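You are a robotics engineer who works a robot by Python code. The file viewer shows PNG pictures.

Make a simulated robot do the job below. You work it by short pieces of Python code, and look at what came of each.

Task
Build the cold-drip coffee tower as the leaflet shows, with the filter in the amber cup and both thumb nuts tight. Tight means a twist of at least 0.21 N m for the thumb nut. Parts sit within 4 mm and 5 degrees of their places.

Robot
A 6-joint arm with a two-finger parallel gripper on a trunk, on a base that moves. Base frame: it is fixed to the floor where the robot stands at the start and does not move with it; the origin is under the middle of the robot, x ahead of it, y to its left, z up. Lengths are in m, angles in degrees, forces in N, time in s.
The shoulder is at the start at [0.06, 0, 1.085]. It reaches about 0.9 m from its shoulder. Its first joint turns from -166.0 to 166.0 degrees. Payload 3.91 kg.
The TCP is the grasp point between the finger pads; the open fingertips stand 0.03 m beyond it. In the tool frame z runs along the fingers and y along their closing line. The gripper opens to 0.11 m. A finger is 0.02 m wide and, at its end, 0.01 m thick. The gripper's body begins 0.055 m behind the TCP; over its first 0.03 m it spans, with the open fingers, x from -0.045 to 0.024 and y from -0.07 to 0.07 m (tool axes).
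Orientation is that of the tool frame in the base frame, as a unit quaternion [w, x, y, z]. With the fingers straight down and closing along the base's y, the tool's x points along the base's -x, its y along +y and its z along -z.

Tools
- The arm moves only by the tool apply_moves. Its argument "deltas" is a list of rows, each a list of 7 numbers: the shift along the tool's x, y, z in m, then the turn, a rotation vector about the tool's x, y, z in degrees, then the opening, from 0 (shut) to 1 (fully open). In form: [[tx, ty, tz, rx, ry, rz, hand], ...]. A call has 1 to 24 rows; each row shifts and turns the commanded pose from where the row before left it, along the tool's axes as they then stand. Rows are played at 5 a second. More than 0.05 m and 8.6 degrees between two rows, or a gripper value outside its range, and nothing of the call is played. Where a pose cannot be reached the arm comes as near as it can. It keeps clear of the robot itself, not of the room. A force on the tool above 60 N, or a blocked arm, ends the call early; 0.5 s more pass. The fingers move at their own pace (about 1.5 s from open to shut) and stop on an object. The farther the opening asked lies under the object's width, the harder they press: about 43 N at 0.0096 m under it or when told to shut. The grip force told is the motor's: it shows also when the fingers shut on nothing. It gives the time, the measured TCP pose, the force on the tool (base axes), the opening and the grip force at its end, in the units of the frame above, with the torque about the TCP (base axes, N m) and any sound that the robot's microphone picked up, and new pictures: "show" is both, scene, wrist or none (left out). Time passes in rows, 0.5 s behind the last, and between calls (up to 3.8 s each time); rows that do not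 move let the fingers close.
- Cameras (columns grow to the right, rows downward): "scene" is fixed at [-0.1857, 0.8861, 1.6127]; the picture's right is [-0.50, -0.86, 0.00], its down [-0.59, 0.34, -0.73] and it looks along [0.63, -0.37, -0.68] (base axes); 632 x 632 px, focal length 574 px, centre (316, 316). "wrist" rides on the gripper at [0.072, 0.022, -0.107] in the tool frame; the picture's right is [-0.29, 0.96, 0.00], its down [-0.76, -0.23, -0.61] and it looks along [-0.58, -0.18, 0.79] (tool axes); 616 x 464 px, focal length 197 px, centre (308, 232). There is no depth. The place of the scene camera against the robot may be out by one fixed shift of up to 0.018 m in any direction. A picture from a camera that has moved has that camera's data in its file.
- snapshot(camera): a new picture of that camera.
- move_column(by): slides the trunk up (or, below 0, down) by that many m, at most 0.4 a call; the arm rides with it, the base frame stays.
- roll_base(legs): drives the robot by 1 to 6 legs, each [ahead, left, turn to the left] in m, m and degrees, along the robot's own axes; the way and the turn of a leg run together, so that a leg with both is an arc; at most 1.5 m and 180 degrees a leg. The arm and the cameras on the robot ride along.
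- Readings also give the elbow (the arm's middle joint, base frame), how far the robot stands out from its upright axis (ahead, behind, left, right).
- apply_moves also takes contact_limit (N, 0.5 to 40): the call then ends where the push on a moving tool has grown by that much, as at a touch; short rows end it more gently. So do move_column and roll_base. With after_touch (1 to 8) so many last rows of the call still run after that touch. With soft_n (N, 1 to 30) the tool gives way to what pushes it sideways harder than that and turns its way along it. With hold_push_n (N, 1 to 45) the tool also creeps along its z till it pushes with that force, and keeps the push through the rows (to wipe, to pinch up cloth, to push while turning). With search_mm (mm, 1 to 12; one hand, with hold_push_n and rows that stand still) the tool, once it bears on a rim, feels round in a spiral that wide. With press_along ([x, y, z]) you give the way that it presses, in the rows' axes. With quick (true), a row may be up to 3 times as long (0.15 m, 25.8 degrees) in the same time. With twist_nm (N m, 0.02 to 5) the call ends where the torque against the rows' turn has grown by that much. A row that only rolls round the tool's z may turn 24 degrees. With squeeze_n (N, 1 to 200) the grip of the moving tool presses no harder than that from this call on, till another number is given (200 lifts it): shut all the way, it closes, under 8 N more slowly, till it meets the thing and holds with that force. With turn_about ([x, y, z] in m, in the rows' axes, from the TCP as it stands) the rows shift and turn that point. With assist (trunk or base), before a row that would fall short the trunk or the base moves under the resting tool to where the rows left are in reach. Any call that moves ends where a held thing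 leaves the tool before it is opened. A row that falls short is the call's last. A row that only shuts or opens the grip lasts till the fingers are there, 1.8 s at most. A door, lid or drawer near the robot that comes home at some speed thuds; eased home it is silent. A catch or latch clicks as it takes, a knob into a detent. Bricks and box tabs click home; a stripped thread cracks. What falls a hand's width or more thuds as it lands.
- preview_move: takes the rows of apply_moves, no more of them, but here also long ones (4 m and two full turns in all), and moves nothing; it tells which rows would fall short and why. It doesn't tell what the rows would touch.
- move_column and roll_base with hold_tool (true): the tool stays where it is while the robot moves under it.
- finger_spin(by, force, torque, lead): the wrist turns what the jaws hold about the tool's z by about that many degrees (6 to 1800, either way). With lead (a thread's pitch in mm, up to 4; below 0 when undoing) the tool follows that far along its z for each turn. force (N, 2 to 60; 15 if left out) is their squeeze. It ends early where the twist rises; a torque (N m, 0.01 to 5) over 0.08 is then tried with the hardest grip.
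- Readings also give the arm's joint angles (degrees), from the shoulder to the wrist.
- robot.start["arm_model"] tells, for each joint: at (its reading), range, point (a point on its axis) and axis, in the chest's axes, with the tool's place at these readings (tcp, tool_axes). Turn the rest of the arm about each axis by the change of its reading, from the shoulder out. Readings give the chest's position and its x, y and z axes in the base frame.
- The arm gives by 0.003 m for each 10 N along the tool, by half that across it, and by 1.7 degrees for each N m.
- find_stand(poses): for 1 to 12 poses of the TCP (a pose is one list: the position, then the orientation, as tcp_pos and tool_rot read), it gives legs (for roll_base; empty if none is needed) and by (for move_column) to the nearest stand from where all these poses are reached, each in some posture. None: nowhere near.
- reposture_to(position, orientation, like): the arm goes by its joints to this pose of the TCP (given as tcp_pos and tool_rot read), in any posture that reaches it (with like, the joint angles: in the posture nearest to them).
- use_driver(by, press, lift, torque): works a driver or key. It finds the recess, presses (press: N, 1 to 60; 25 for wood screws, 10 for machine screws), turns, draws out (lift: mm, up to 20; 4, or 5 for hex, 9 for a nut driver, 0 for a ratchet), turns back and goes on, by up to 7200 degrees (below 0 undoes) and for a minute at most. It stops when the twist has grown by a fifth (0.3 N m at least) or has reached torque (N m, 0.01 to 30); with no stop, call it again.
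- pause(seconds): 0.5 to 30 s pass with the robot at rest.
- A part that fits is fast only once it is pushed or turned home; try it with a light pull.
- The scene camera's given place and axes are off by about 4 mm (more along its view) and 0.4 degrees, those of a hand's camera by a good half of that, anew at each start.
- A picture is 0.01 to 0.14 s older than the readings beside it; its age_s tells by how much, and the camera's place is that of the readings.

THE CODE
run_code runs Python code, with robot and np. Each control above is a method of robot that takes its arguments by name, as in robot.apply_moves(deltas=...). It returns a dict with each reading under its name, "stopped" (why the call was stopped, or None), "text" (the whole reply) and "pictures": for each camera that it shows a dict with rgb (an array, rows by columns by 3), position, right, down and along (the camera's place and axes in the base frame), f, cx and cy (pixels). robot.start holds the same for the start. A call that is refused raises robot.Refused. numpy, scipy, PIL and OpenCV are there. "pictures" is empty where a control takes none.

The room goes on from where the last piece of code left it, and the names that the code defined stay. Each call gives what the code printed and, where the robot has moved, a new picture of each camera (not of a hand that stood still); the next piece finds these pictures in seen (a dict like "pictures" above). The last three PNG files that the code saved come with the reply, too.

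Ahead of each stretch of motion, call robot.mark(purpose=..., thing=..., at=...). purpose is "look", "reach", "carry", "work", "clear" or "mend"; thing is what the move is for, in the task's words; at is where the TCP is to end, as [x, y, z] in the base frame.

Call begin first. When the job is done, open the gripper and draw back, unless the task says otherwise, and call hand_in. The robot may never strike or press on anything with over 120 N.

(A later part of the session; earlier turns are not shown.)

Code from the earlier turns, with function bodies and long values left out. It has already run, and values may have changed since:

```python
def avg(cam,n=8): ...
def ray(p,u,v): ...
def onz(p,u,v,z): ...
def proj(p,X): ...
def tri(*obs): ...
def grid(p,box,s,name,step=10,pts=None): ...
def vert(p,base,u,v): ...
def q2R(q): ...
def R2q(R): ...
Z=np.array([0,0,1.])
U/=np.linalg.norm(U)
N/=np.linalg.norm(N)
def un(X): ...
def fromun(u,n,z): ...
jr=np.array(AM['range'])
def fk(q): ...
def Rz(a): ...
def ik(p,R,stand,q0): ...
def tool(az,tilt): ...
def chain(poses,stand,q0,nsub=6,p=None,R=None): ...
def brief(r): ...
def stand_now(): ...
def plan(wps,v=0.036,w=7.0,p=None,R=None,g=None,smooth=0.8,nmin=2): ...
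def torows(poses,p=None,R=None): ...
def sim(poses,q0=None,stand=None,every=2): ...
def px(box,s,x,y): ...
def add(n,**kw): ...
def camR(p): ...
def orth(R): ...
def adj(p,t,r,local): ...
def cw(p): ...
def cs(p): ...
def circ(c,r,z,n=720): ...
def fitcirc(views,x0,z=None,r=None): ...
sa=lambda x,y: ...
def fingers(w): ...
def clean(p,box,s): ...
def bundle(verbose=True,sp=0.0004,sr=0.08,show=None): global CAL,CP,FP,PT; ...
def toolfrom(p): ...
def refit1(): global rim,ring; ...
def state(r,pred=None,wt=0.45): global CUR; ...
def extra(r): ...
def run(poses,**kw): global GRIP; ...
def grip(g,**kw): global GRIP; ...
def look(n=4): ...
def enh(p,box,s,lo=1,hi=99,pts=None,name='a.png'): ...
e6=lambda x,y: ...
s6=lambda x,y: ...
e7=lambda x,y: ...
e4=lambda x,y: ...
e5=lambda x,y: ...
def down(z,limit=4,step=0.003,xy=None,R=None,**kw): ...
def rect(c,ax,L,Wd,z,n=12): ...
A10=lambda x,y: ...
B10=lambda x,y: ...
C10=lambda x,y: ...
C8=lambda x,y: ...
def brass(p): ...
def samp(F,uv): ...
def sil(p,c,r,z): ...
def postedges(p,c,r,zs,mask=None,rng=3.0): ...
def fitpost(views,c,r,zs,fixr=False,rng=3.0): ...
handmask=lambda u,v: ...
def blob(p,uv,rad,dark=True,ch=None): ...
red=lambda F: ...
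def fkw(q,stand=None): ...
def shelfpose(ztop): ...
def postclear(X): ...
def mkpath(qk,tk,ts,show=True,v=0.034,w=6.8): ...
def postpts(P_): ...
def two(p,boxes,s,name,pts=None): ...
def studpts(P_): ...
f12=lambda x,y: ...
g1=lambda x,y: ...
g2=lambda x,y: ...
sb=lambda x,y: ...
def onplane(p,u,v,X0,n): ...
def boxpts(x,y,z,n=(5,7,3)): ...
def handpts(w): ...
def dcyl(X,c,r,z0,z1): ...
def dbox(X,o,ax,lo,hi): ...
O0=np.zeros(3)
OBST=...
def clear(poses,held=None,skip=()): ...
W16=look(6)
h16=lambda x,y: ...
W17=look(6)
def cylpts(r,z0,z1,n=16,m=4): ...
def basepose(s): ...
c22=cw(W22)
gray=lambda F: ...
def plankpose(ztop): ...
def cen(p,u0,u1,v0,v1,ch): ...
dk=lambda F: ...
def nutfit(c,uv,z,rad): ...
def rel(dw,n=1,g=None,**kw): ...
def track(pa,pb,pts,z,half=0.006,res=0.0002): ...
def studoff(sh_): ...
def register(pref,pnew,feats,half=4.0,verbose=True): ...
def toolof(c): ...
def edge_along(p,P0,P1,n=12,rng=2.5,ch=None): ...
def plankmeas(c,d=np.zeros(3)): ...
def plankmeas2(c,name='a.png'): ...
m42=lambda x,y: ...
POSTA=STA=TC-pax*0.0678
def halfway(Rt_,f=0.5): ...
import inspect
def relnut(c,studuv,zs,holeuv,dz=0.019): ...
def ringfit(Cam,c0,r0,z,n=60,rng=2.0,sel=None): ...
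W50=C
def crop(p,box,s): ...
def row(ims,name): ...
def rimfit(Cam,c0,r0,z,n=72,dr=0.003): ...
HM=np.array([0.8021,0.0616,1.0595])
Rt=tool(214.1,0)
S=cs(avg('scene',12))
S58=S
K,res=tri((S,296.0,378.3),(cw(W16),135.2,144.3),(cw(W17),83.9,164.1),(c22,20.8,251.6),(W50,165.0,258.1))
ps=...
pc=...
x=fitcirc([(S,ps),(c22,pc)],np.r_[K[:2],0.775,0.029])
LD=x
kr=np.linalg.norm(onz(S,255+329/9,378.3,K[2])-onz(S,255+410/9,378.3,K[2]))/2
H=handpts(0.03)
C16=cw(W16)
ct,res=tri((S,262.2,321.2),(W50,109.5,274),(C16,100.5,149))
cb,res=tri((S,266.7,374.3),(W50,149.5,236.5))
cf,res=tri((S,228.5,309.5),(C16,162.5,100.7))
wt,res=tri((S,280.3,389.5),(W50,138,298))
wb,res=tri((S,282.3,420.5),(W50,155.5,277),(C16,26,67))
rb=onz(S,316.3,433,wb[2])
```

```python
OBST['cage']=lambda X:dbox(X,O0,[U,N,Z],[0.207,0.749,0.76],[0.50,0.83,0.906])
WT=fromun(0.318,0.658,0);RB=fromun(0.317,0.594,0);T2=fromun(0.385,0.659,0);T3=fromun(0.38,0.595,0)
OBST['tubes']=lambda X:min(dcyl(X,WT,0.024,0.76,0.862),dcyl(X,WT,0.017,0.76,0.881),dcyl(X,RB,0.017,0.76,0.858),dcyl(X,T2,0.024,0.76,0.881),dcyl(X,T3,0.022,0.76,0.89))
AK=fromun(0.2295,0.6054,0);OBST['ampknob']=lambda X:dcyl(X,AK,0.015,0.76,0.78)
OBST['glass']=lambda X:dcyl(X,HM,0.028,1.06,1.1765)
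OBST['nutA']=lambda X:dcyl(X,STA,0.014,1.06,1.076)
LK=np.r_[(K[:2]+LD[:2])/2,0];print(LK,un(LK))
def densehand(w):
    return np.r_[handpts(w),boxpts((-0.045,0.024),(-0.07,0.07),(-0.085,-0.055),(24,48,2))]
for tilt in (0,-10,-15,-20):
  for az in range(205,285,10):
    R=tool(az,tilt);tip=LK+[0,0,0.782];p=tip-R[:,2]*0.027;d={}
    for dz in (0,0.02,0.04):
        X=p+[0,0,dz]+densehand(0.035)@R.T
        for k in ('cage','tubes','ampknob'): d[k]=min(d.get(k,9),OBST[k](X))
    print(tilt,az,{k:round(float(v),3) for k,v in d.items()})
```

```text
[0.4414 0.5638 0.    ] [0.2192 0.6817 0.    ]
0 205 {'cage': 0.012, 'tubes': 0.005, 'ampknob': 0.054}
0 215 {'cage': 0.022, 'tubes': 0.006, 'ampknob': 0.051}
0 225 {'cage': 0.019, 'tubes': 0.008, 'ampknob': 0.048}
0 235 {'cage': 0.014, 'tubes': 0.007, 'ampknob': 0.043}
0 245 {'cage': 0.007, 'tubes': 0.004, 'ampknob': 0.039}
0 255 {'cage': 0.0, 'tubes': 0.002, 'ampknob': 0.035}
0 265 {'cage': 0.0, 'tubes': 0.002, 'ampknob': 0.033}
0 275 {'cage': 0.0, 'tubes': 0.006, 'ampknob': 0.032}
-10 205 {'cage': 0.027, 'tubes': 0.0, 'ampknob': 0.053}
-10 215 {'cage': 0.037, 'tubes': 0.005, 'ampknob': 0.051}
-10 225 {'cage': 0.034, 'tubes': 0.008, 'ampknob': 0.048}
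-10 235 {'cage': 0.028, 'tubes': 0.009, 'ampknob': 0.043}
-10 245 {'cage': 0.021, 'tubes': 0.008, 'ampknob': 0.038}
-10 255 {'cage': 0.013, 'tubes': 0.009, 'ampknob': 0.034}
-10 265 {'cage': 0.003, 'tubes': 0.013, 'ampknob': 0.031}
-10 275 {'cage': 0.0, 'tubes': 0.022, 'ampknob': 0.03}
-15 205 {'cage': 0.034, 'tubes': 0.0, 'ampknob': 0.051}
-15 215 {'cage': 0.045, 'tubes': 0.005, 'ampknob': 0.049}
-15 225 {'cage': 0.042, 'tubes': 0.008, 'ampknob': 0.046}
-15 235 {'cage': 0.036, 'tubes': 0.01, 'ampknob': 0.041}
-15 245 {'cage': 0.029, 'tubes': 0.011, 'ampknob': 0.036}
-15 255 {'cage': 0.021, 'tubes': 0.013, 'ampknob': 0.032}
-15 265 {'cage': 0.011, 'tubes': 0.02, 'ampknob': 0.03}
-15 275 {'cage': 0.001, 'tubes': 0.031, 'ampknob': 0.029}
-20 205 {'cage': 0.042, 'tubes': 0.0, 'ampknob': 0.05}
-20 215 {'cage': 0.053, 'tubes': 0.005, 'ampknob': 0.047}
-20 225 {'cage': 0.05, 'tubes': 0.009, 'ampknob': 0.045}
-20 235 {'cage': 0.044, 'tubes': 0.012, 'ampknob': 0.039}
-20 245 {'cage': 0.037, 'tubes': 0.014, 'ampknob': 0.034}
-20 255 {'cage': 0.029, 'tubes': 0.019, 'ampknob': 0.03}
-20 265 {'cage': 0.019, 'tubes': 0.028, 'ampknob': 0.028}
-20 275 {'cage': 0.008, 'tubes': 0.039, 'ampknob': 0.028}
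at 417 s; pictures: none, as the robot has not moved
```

```python
for tilt in (-22,-26):
  for az in (255,260,265,270):
    R=tool(az,tilt);tip=LK+[0,0,0.782];p=tip-R[:,2]*0.027;d={}
    for dz in (0,0.02,0.04):
        X=p+[0,0,dz]+densehand(0.035)@R.T
        for k in ('cage','tubes','ampknob','table'): d[k]=min(d.get(k,9),OBST[k](X))
    print(tilt,az,{k:round(float(v),3) for k,v in d.items()})
RL=tool(262,-24)
PL=LK+[0,0,0.7805]-RL[:,2]*0.03;print('grip TCP',PL,un(PL))
p0=CUR['p'].copy();R0=CUR['R']
pre=PL-RL[:,2]*0.04
wps=[(p0+[0,0,0.05],R0,0.072),(fromun(-0.30,0.68,1.23),tool(218,-2),0.07),(fromun(-0.05,0.64,1.06),tool(240,-14),0.05),(PL-RL[:,2]*0.10,RL,0.038),(pre,RL,0.036)]
poses=plan(wps,v=0.04,g=0.072);print(len(poses));clear(poses[2:]);sim(poses)
for a,b,g in poses[:4]: print(((a-p0)*1000).round(1))
print(robot.preview_move(deltas=torows(poses)[:24])['text'])
```

```text
-22 255 {'cage': 0.032, 'tubes': 0.021, 'ampknob': 0.03, 'table': 0.014}
-22 260 {'cage': 0.027, 'tubes': 0.026, 'ampknob': 0.028, 'table': 0.014}
-22 265 {'cage': 0.022, 'tubes': 0.031, 'ampknob': 0.028, 'table': 0.014}
-22 270 {'cage': 0.017, 'tubes': 0.036, 'ampknob': 0.027, 'table': 0.014}
-26 255 {'cage': 0.038, 'tubes': 0.027, 'ampknob': 0.028, 'table': 0.014}
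-26 260 {'cage': 0.034, 'tubes': 0.031, 'ampknob': 0.027, 'table': 0.014}
-26 265 {'cage': 0.029, 'tubes': 0.037, 'ampknob': 0.026, 'table': 0.014}
-26 270 {'cage': 0.023, 'tubes': 0.042, 'ampknob': 0.026, 'table': 0.014}
grip TCP [0.4397 0.5517 0.8079] [0.2101 0.6735 0.8079]
22
{'glass': (0.018, 0), 'cage': (0.046, 19), 'table': (0.052, 19), 'tubes': (0.061, 19), 'ampknob': (0.041, 19)}
0 [-0.398  0.699  1.189] [ 52.  37.   0.  47.   0.  95. -52.] step 2 
2 [-0.367  0.693  1.225] [ 50.  32.   0.  49.   1.  98. -51.] step 4 
4 [-0.294  0.679  1.22 ] [ 46.  21.   0.  66.   2.  92. -51.] step 9 
6 [-0.228  0.668  1.181] [ 42.  12.   0.  83.   5.  81. -52.] step 8 
8 [-0.162  0.658  1.136] [ 36.   6.   0.  98.   7.  71. -54.] step 7 
10 [-0.097  0.648  1.092] [ 29.   2.   0. 111.  11.  60. -55.] step 6 
12 [-0.032  0.641  1.047] [ 19.   1.   0. 122.  14.  49. -55.] step 6 
14 [0.033 0.642 1.002] [  6.   6.   0. 128.  20.  35. -55.] step 7 
16 [0.099 0.644 0.956] [ -8.  15.   0. 131.  35.  20. -64.] step 9 
18 [0.161 0.647 0.909] [ -20.   28.    0.  130.   86.   10. -110.] step 33 
20 [0.194 0.659 0.856] [ -25.   42.    0.  126.  137.   13. -158.] step 16 
21 [0.198 0.663 0.844] [ -25.   44.    0.  125.  142.   14. -163.] step 5 
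[-0.6  0.6 11.9]
[-5.8  5.9 33.4]
[-23.   23.1  48. ]
[-48.7  49.   50.6]
every row is in reach
at 417 s; pictures: scene, wrist
```

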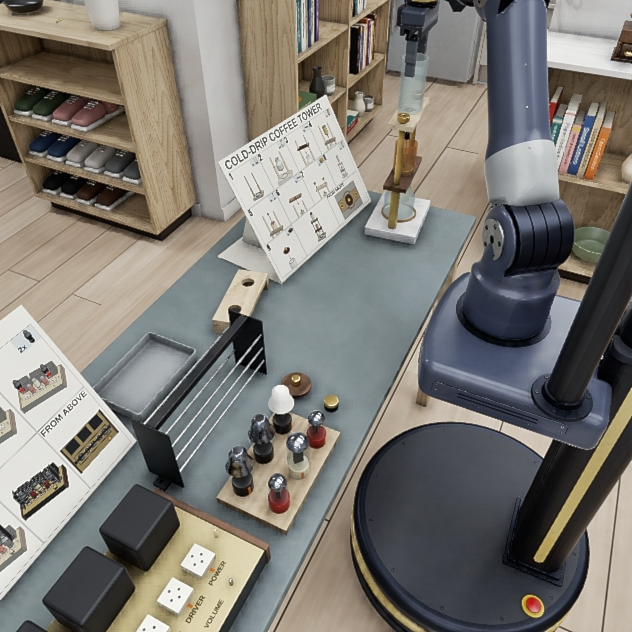

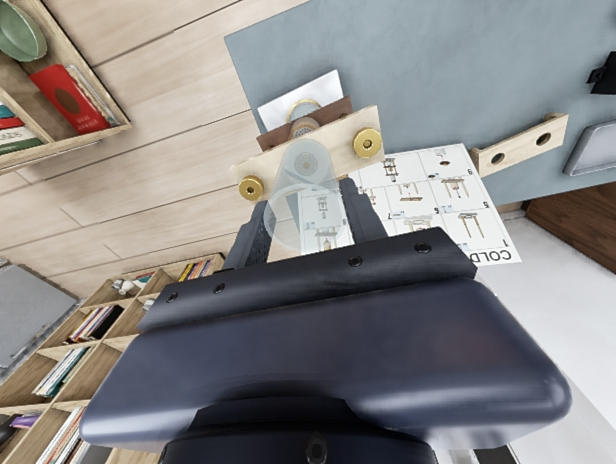

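```python
st=stand_now();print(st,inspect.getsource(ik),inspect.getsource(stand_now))
for tilt,az in ((0,222),(-8,240),(-12,250),(-12,255),(-15,255),(-15,260),(-18,260),(-18,265),(15,75),(15,85),(15,95),(18,90),(20,100)):
    R=tool(az,tilt);tip=LK+[0,0,0.7805];p=tip-R[:,2]*0.03;d={}
    for dz in (0,0.02,0.04):
        X=p+[0,0,dz]+densehand(0.035)@R.T
        for k in ('cage','tubes'): d[k]=min(d.get(k,9),OBST[k](X))
    q,e=ik(p,R,st,np.array([-28,45,0,120,40,18,-40 if az>180 else 100.]))
    print(tilt,az,{k:round(float(v),3) for k,v in d.items()},q.round(0),round(e,4))
print(jr)
```

```text
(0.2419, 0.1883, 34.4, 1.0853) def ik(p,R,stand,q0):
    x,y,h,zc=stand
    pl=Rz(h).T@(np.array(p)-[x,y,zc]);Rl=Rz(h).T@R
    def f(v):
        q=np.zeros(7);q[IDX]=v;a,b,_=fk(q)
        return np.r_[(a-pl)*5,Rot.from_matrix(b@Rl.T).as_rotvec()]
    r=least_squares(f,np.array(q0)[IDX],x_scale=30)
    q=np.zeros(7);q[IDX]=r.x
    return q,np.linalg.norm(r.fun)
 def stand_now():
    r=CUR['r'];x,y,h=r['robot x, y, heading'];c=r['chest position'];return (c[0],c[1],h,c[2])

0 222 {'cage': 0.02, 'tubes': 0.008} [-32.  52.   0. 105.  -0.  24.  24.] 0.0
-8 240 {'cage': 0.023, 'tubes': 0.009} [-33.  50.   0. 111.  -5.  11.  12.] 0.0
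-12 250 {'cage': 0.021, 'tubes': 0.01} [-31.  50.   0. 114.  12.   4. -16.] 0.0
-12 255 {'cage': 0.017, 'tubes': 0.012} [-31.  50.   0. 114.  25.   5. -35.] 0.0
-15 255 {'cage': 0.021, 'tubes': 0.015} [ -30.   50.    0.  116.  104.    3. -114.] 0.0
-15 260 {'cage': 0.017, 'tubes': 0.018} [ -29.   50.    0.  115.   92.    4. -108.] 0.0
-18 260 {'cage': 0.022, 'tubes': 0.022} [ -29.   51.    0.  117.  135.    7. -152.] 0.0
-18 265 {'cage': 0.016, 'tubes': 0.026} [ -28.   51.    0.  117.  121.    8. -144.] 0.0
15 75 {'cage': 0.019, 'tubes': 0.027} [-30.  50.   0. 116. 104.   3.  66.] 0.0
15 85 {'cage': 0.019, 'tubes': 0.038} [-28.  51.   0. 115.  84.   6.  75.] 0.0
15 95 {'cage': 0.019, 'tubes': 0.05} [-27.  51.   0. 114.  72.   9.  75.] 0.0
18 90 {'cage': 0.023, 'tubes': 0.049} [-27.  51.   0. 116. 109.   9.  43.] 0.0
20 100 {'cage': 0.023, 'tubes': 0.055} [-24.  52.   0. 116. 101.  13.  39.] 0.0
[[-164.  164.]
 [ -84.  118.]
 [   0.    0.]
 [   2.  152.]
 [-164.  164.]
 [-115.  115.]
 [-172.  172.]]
at 417 s; pictures: none, as the robot has not moved
```

```python
OBST['tubes']=lambda X:min(dcyl(X,WT,0.024,0.76,0.846),dcyl(X,WT,0.0205,0.76,0.858),dcyl(X,WT,0.018,0.76,0.868),dcyl(X,WT,0.016,0.76,0.881),dcyl(X,RB,0.017,0.76,0.858),dcyl(X,T2,0.024,0.76,0.881),dcyl(X,T3,0.022,0.76,0.89))
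for az in (214,218,222,226,230):
    R=tool(az,0);X=LK+[0,0,0.809]+densehand(0.035)@R.T;print(az,[round(float(OBST[k](X)),4) for k in ('cage','tubes')])
RL=tool(220,0)
p0=CUR['p'].copy();R0=CUR['R']
wps=[(p0+[0,0,0.065],R0,0.072),(fromun(-0.30,0.685,1.235),tool(214.5,0),0.07),(fromun(0.0,0.665,1.07),tool(217,0),0.05),(fromun(0.195,0.675,0.935),RL,0.038),(LK+[0,0,0.862],RL,0.036)]
poses=plan(wps,v=0.04,g=0.072);print(len(poses));clear(poses[2:]);sim(poses)
for a,b,g in poses[:4]: print(((a-p0)*1000).round(1))
print(robot.preview_move(deltas=torows(poses)[:24])['text'])
```

```text
214 [0.0222, 0.0102]
218 [0.0213, 0.0114]
222 [0.02, 0.0122]
226 [0.0184, 0.0126]
230 [0.0164, 0.0126]
23
{'glass': (0.027, 0), 'cage': (0.023, 20), 'table': (0.071, 20), 'tubes': (0.039, 20), 'ampknob': (0.072, 20)}
0 [-0.399  0.699  1.189] [ 52.  38.   0.  47.  -0.  96. -52.] step 2 
2 [-0.379  0.696  1.233] [ 51.  35.   0.  44.  -0. 101. -51.] step 2 
4 [-0.309  0.687  1.232] [ 46.  24.   0.  59.  -0.  96. -46.] step 8 
6 [-0.239  0.681  1.201] [ 40.  16.   0.  75.  -0.  89. -40.] step 8 
8 [-0.17   0.676  1.164] [ 32.  11.   0.  88.  -0.  81. -33.] step 6 
10 [-0.102  0.672  1.126] [ 22.   7.   0.  99.  -0.  74. -24.] step 5 
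12 [-0.033  0.667  1.088] [ 10.   6.   0. 107.  -0.  67. -13.] step 6 
14 [0.033 0.667 1.047] [ -2.   9.   0. 112.  -0.  59.  -1.] step 6 
16 [0.098 0.67  1.002] [-14.  16.   0. 113.  -0.  51.  10.] step 6 
18 [0.161 0.673 0.957] [-24.  26.   0. 111.  -0.  43.  19.] step 5 
20 [0.206 0.678 0.9  ] [-30.  37.   0. 108.  -0.  36.  25.] step 6 
22 [0.219 0.682 0.862] [-32.  43.   0. 106.  -0.  31.  26.] step 2 
[-0.1  0.2 12.3]
[-2.4  2.7 36.9]
[-13.6  15.   56.8]
[-35.4  39.3  60.5]
every row is in reach
at 417 s; pictures: scene, wrist
```

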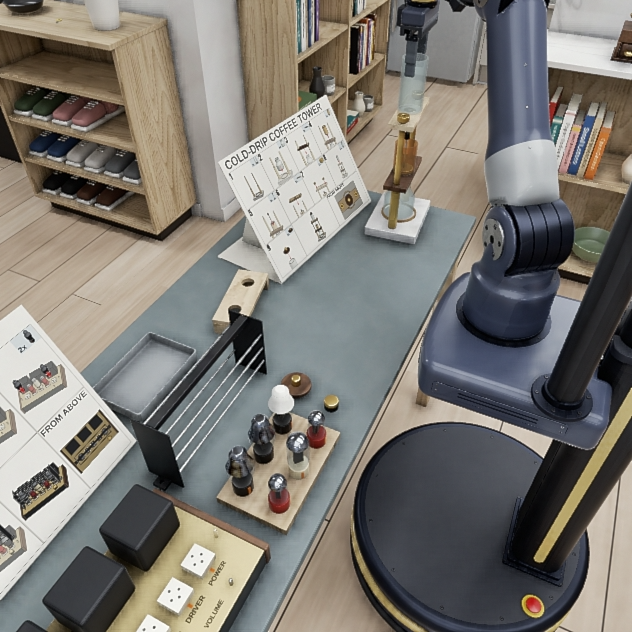

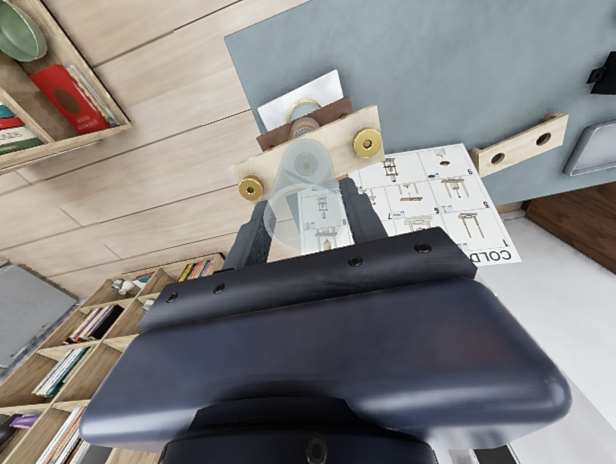

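```python
robot.mark(purpose='clear',thing='clear glass (reservoir)',at=[float(CUR['p'][0]),float(CUR['p'][1]),1.24])
r=grip(0.072)
c=look(12);C=cw(c);W59=C;P59=CUR['p'].copy();R59=CUR['R'].copy();S59=cs(avg('scene',12))
grid(C,(230,110,390,270),5,'a.png')
p0=CUR['p'].copy();R0=CUR['R']
RL=tool(222,0)
wps=[(p0+[0,0,0.07],R0,0.072),(fromun(-0.30,0.685,1.238),tool(214.5,0),0.07),(fromun(0.0,0.665,1.07),tool(218,0),0.05),(fromun(0.195,0.675,0.935),RL,0.038),(LK+[0,0,0.862],RL,0.036)]
poses=plan(wps,v=0.04,g=0.072);print(len(poses));clear(poses[2:])
if abs(r['force'][2])<3:
    r=run(poses[:2]) if False else None
    robot.mark(purpose='reach',thing='lid',at=[float(LK[0]),float(LK[1]),0.809])
    r=run(poses)
    c=look(12);C=cw(c);W60=C;S=cs(avg('scene',12));S60=S
    grid(C,(240,100,380,240),6,'b.png',pts=np.r_[proj(C,circ(LK,0.029,0.7747,40)),proj(C,circ(LK,0.0085,0.790,20))])
    grid(S,(380,40,445,160),7,'c.png')
```

```text
t 417.5 stop None tcp [0.8022, 0.0625, 1.1754] rot [-0.001, -0.296, 0.955, 0.001] F [0.2, -0.6, 0.1] T [-0.01, 0.01, 0.0] w 0.0722 g 0.0 q [51.9, 37.6, 0.0, 49.0, -0.1, 93.5, -51.9]
  > mean force: [-0.91, -0.55, 0.48]
est [0.8024 0.0622 1.1759]
23
{'glass': (0.029, 0), 'cage': (0.023, 20), 'table': (0.071, 20), 'tubes': (0.039, 20), 'ampknob': (0.072, 20)}
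t 423.3 stop None tcp [0.4459, 0.5644, 0.8567] rot [0.0, -0.354, 0.935, -0.001] F [-1.4, 0.4, -0.2] T [0.01, 0.01, 0.01] w 0.0361 g 0.1 q [-31.1, 43.7, 0.0, 106.0, 0.0, 30.3, 24.0]
est [0.4454 0.5644 0.8576] un [0.2174 0.6853 0.8576] meas err mm [ 4.   0.5 -4.4] deg [-0.07 -0.05 -0.35]
at 423 s; pictures: scene, wrist, a.png, b.png, c.png
```

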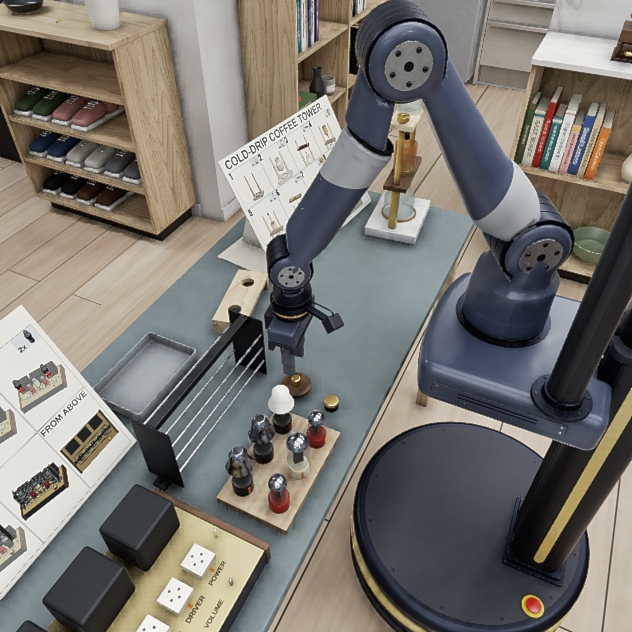

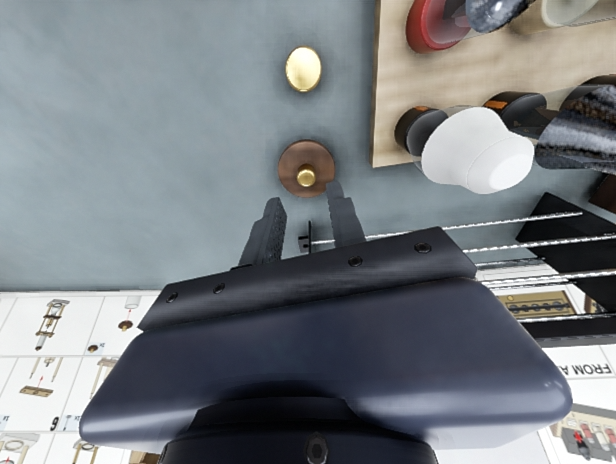

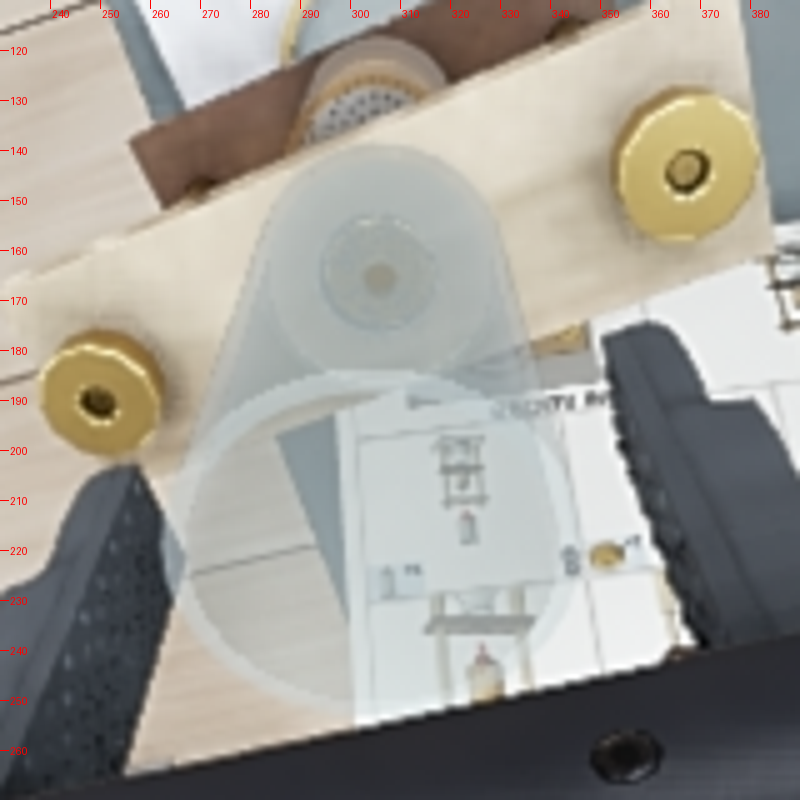

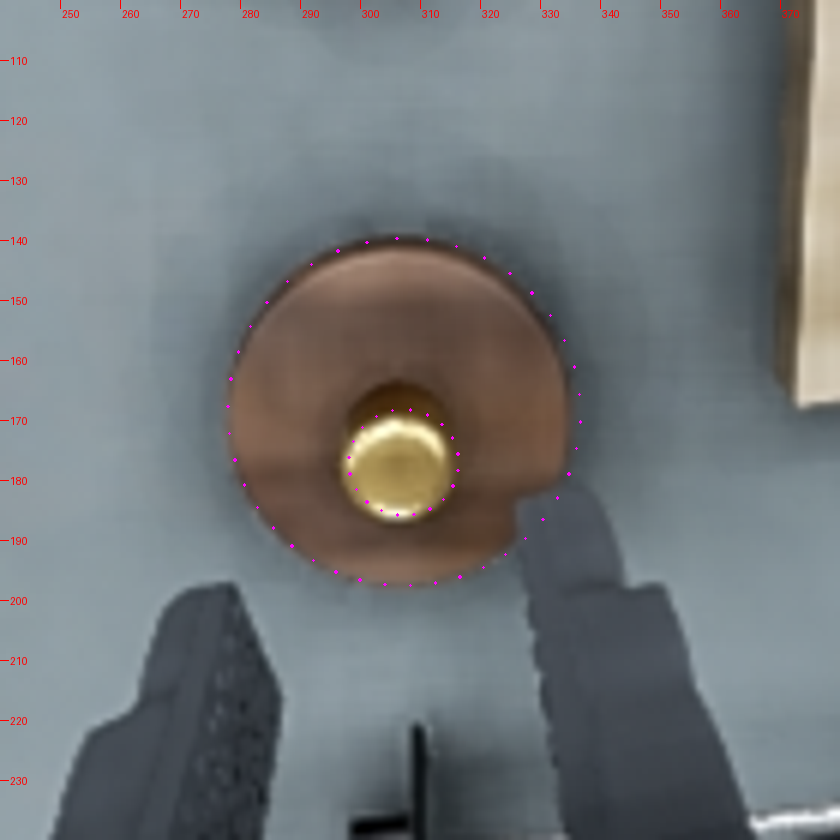

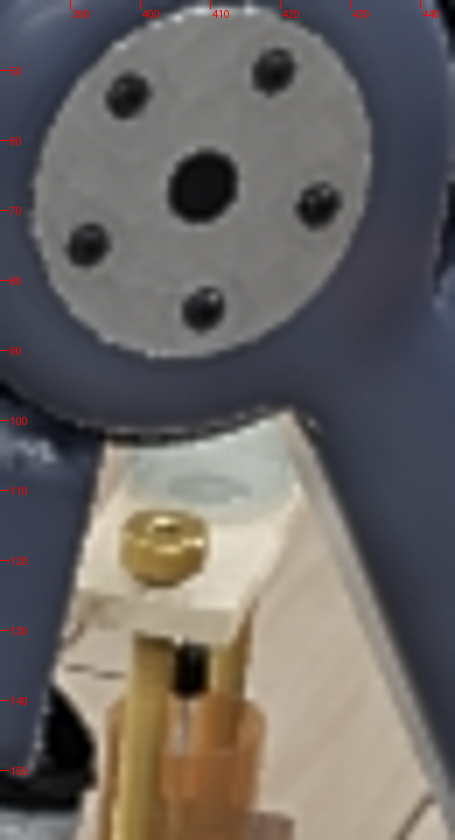

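```python
ch=lambda F:F[...,0]*0.5+F[...,1]*0.5
kp,el=blob(C,(306.2,177.8),9,dark=False,ch=ch);print(el)
K2,res=tri((S58,296.0,378.3),(C,*el[0]),(c22,20.8,251.6),(C16,135.2,144.3));print('knob top',K2,res)
xk=fitcirc([(C,kp)],np.r_[K2,0.0085],z=K2[2])
lp,el2=blob(C,(306.3,169.3),28,dark=False,ch=lambda F:F[...,0]-F[...,2]);print(el2)
x=fitcirc([(C,lp),(S58,ps),(c22,pc)],np.r_[K2[:2],0.775,0.029])
for z in (0.772,0.774,0.776): fitcirc([(C,lp)],np.r_[K2[:2],z,0.029],z=z)
print('knob base arc',vert(C,xk[:2]+0.0087*np.array([np.cos(np.radians(222)),np.sin(np.radians(222))]),306.3,163.5))
print('white top',[un(v) if i==0 else v for i,v in enumerate(tri((S58,280.3,389.5),(C,511,168)))])
print('cage corner',un(onz(C,309.7,220.5,0.7595)))
grid(C,(240,100,380,240),6,'b.png',pts=np.r_[kp,lp])
```

```text
((306.351806640625, 178.16143798828125), (16.42537498474121, 18.112071990966797), 91.63736724853516)
knob top [0.4416 0.5637 0.79  ] [0.0011 0.0009 0.0021 0.0008]
circle [0.4427 0.5634 0.79   0.0082] un [0.2181 0.6826 0.79  ] rms 0.24
((306.37933349609375, 168.67816162109375), (57.07935333251953, 57.72397994995117), 23.803993225097656)
circle [0.442  0.5632 0.7741 0.0287] un [0.2183 0.6818 0.7741] rms 0.58
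circle [0.4427 0.5634 0.772  0.029 ] un [0.2181 0.6825 0.772 ] rms 0.29
circle [0.442  0.5631 0.774  0.0287] un [0.2183 0.6818 0.774 ] rms 0.29
circle [0.4413 0.5628 0.776  0.0284] un [0.2184 0.6811 0.776 ] rms 0.29
knob base arc [0.4353 0.5598 0.7733]
white top [array([0.3176, 0.658 , 0.8773]), array([0.0008, 0.0008])]
cage corner [0.2109 0.7505 0.7595]
at 423 s; pictures: b.png
```

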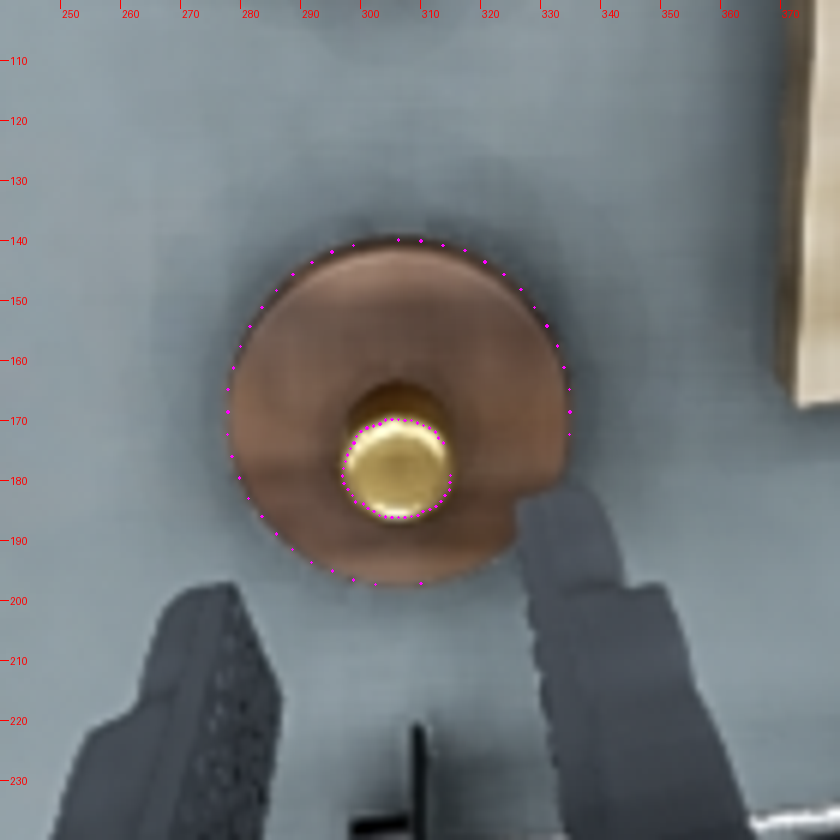

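```python
LK=np.array([0.4425,0.5633,0])
poses=plan([(LK+[0,0,0.842],RL,0.034),(LK+[0,0,0.8075],RL,0.030)],v=0.005,smooth=0.5);print(len(poses));clear(poses)
r=run(poses,contact_limit=5)
c=look(12);C=cw(c);W61=C;S=cs(avg('scene',12));S61=S
kp,el=blob(C,(305.5,207),11.5,dark=False,ch=ch);print(el)
xk=fitcirc([(C,kp)],np.r_[LK[:2],0.79,0.0085],z=0.79)
print('knob in tool',CUR['R'].T@(xk[:3]-CUR['p'])*1000)
grid(C,(240,130,380,270),6,'a.png',pts=kp)
grid(S,(250,320,350,430),8,'b.png')
```

```text
13
{'cage': (0.018, 1), 'table': (0.016, 12), 'tubes': (0.013, 12), 'ampknob': (0.05, 12)}
t 426.5 stop None tcp [0.4433, 0.5616, 0.8109] rot [0.004, -0.358, 0.934, 0.0] F [0.4, 0.1, -0.1] T [-0.02, -0.02, 0.01] w 0.03 g 0.1 q [-31.5, 51.3, 0.0, 105.4, -0.7, 23.0, 24.7]
est [0.443  0.5624 0.8103] un [0.2171 0.6822 0.8103] meas err mm [ 0.5 -0.9  2.8] deg [ 0.13 -0.39  0.01]
((306.1899108886719, 205.6165771484375), (18.338382720947266, 22.283836364746094), 98.28292846679688)
circle [0.4421 0.5627 0.79   0.0081] un [0.2179 0.6816 0.79  ] rms 0.34
knob in tool [ 0.6157  0.8787 20.3251]
at 427 s; pictures: scene, wrist, a.png, b.png
```

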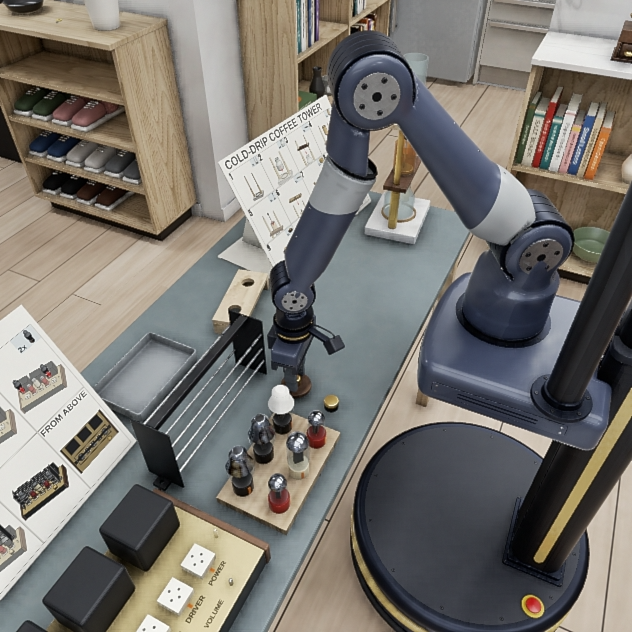

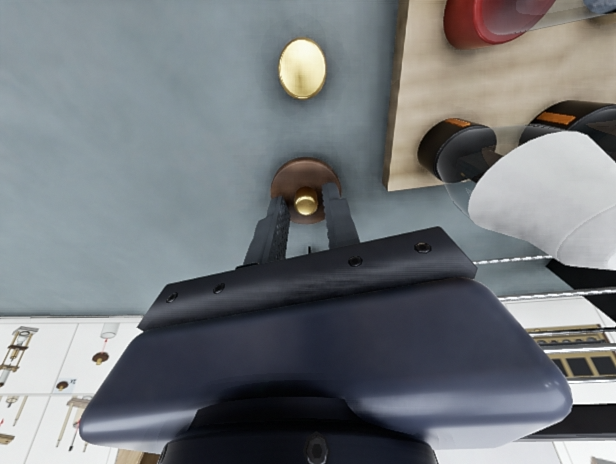

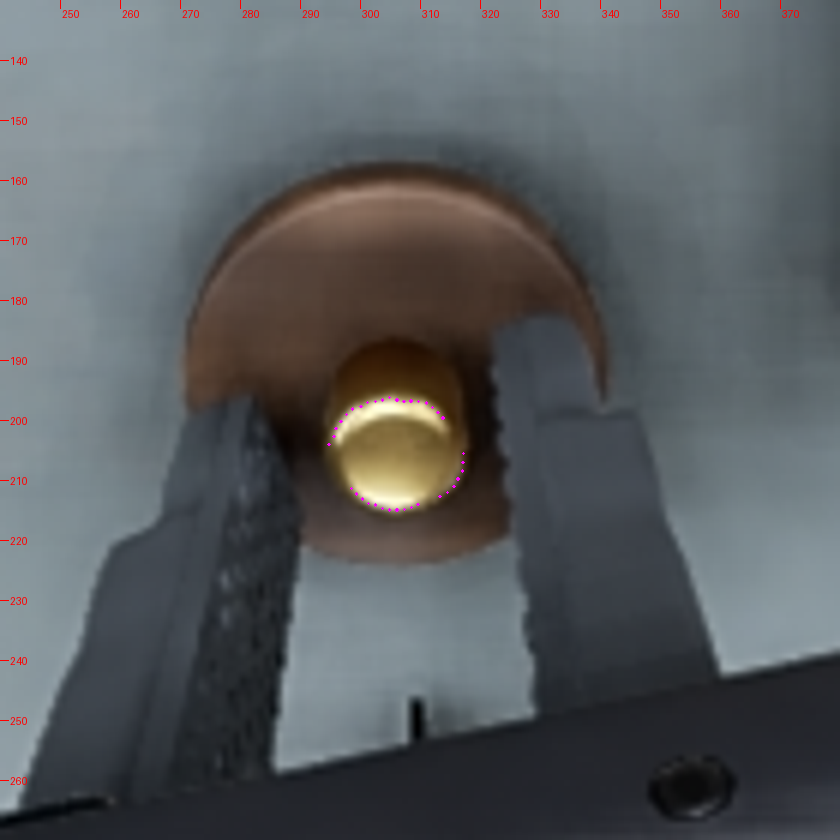

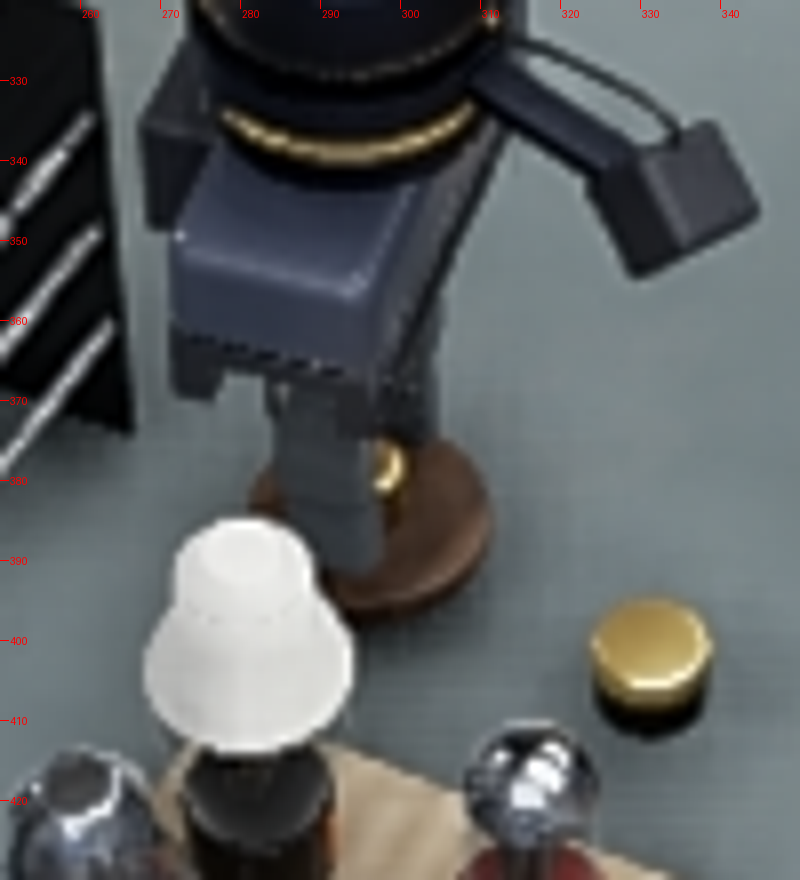

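```python
d=np.array([0.0006,0.0007,0.002]);pred=(CUR['p']+CUR['R']@d,CUR['R'])
r=robot.apply_moves(deltas=[[*map(float,d),0,0,0,0.03/0.11],[0,0,0,0,0,0,0]],squeeze_n=25)
state(r,pred);GRIP=0;brief(r);extra(r);print(CUR['p'],np.degrees(CUR['R'][:2,2]).round(2))
c=look(12);C=cw(c);W62=C;P62=CUR['p'].copy();R62=CUR['R'].copy()
lidH=CUR['p'][2]-0.759;print('TCP over lid bottom',lidH)
grid(C,(240,130,380,270),6,'a.png')
LP_=np.r_[cylpts(0.029,lidH-0.016,lidH,24,2)]
p0=CUR['p'].copy();R0=CUR['R']
# glass rim from the picture taken on letting go
pw=rimfit(W59,HM,0.0267,1.176);pw=pw[pw[:,1]<215];GR=fitcirc([(W59,pw)],np.r_[HM[:2],1.176,0.0267],r=0.0267)
ps_=rimfit(S59,HM,0.0267,1.176,dr=0.004)
print('P59',P59,'rim px',proj(W59,np.r_[HM[:2],1.176]))
hov=np.r_[0.8024,0.0618,1.176+lidH+0.030]
wps=[(p0+[0,0,0.07],R0,0),(fromun(0.18,0.672,0.96),tool(221,0),0),(fromun(-0.05,0.665,1.14),tool(217,0),0),(fromun(-0.32,0.69,1.275),tool(214.5,0),0),(hov+[0,0,0.012]+0.006*np.r_[U[:2],0],Rt,0),(hov,Rt,0)]
poses=plan(wps,v=0.039);print(len(poses));clear(poses[1:],held=(LP_,0.017));sim(poses)
for a,b,g in poses[:5]: print(((a-p0)*1000).round(1))
```

```text
t 427.8 stop None tcp [0.442, 0.5642, 0.808] rot [0.003, -0.357, 0.934, -0.002] F [-1.4, 1.7, 1.5] T [0.02, 0.03, -0.03] w 0.0164 g 24.8 q [-31.7, 51.6, 0.0, 105.3, -0.9, 22.9, 25.1]
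[0.4423 0.5634 0.8079] [0.4  0.01]
TCP over lid bottom 0.04894605299539456
circle [0.8029 0.0619 1.1757 0.0267] un [-0.3991  0.6994  1.1757] rms 0.95
P59 [0.8024 0.0622 1.1759] rim px [304.2563 221.9194]
24
{'glass': (0.03, 22), 'cage': (0.02, 0), 'table': (0.037, 0), 'tubes': (0.027, 0), 'ampknob': (0.039, 0)}
0 [0.218 0.682 0.82 ] [-32.  50.   0. 106.  -1.  24.  25.] step 2 
2 [0.212 0.68  0.883] [-31.  39.   0. 108.  -1.  33.  24.] step 6 
4 [0.18  0.674 0.951] [-27.  27.   0. 110.  -0.  43.  20.] step 6 
6 [0.126 0.67  1.002] [-18.  17.   0. 112.  -0.  51.  13.] step 5 
8 [0.065 0.669 1.05 ] [ -8.   9.   0. 111.  -0.  60.   3.] step 5 
10 [0.005 0.667 1.097] [  4.   4.   0. 107.  -0.  69.  -7.] step 6 
12 [-0.057  0.667  1.141] [ 15.   3.   0. 100.  -0.  77. -18.] step 6 
14 [-0.124  0.672  1.177] [ 26.   6.   0.  90.  -0.  84. -28.] step 5 
16 [-0.193  0.678  1.211] [ 35.  11.   0.  79.  -0.  90. -36.] step 6 
18 [-0.261  0.685  1.245] [ 42.  19.   0.  64.  -0.  97. -43.] step 8 
20 [-0.331  0.692  1.269] [ 48.  29.   0.  47.  -0. 105. -48.] step 9 
22 [-0.39   0.698  1.261] [ 51.  38.   0.  34.  -0. 108. -51.] step 5 
23 [-0.399  0.699  1.255] [ 52.  39.   0.  33.  -0. 108. -52.] step 1 
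[ 0.  -0.  12.2]
[ 0.3 -1.  39.6]
[ 2.3 -6.5 75.2]
[  6.8 -19.1 110.2]
[ 14.4 -36.5 142.6]
at 428 s; pictures: scene, wrist, a.png
```

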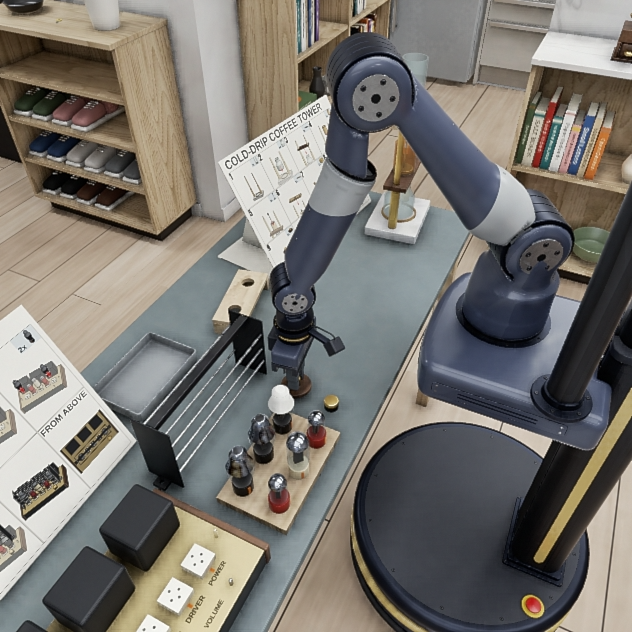

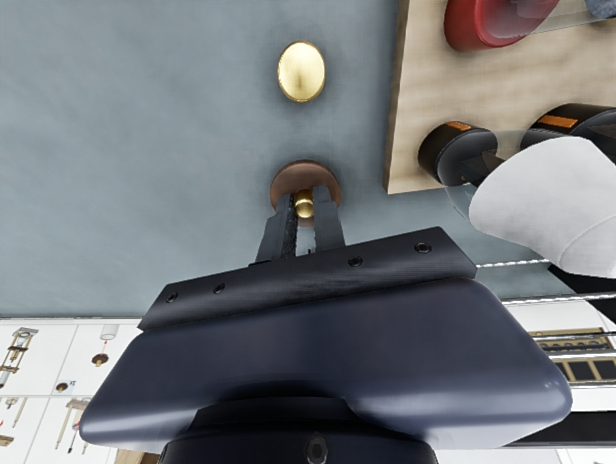

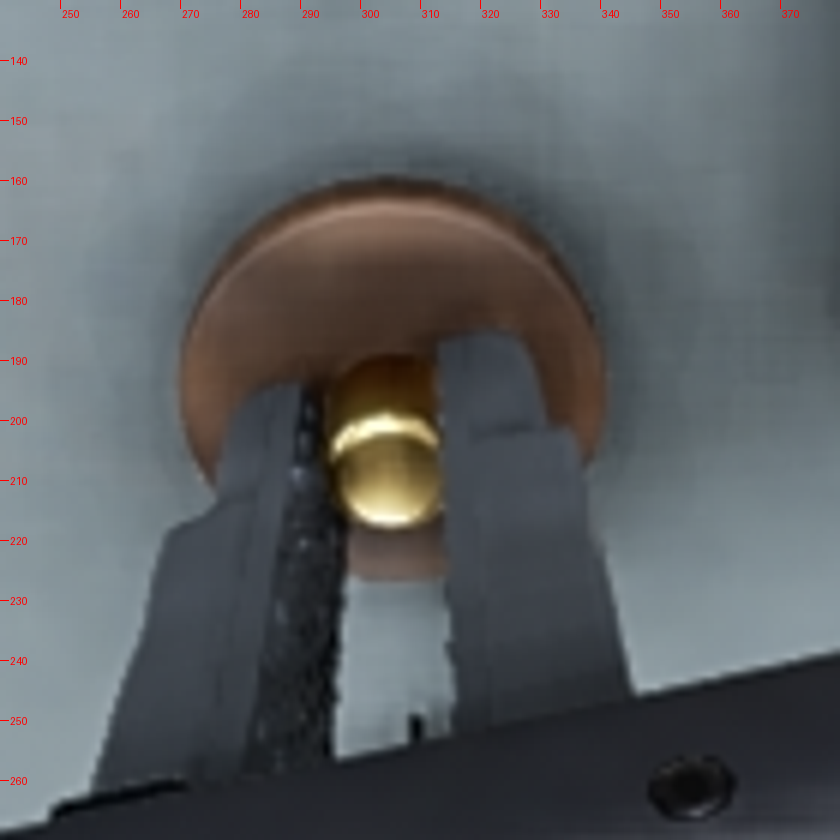

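```python
robot.mark(purpose='carry',thing='lid',at=[0.8024,0.0618,float(1.176+lidH-0.007)])
r=run(poses)
c=look(12);C=cw(c);W63=C;S=cs(avg('scene',12));S63=S;P63=CUR['p'].copy();R63=CUR['R'].copy()
grid(C,(230,110,390,270),5,'a.png',pts=np.r_[proj(C,circ(GR,0.028,1.176,60)),proj(C,circ(HM,0.028,1.0595,40))])
zb=CUR['p'][2]-lidH
grid(S,(390,10,445,80),12,'b.png',step=5,pts=[proj(S,np.r_[CUR['p'][:2],z]) for z in (zb,1.176)])
```

```text
t 433.7 stop None tcp [0.8038, 0.0637, 1.2536] rot [-0.001, -0.293, 0.956, 0.001] F [0.4, -0.4, -0.5] T [-0.02, 0.01, 0.0] w 0.0164 g 25.3 q [51.8, 39.4, 0.0, 32.8, 0.0, 107.9, -51.4]
est [0.8034 0.0627 1.2542] un [-0.3987  0.7003  1.2542] meas err mm [ 1.8  1.6 -1.3] deg [0.04 0.08 0.03]
at 434 s; pictures: scene, wrist, a.png, b.png
```

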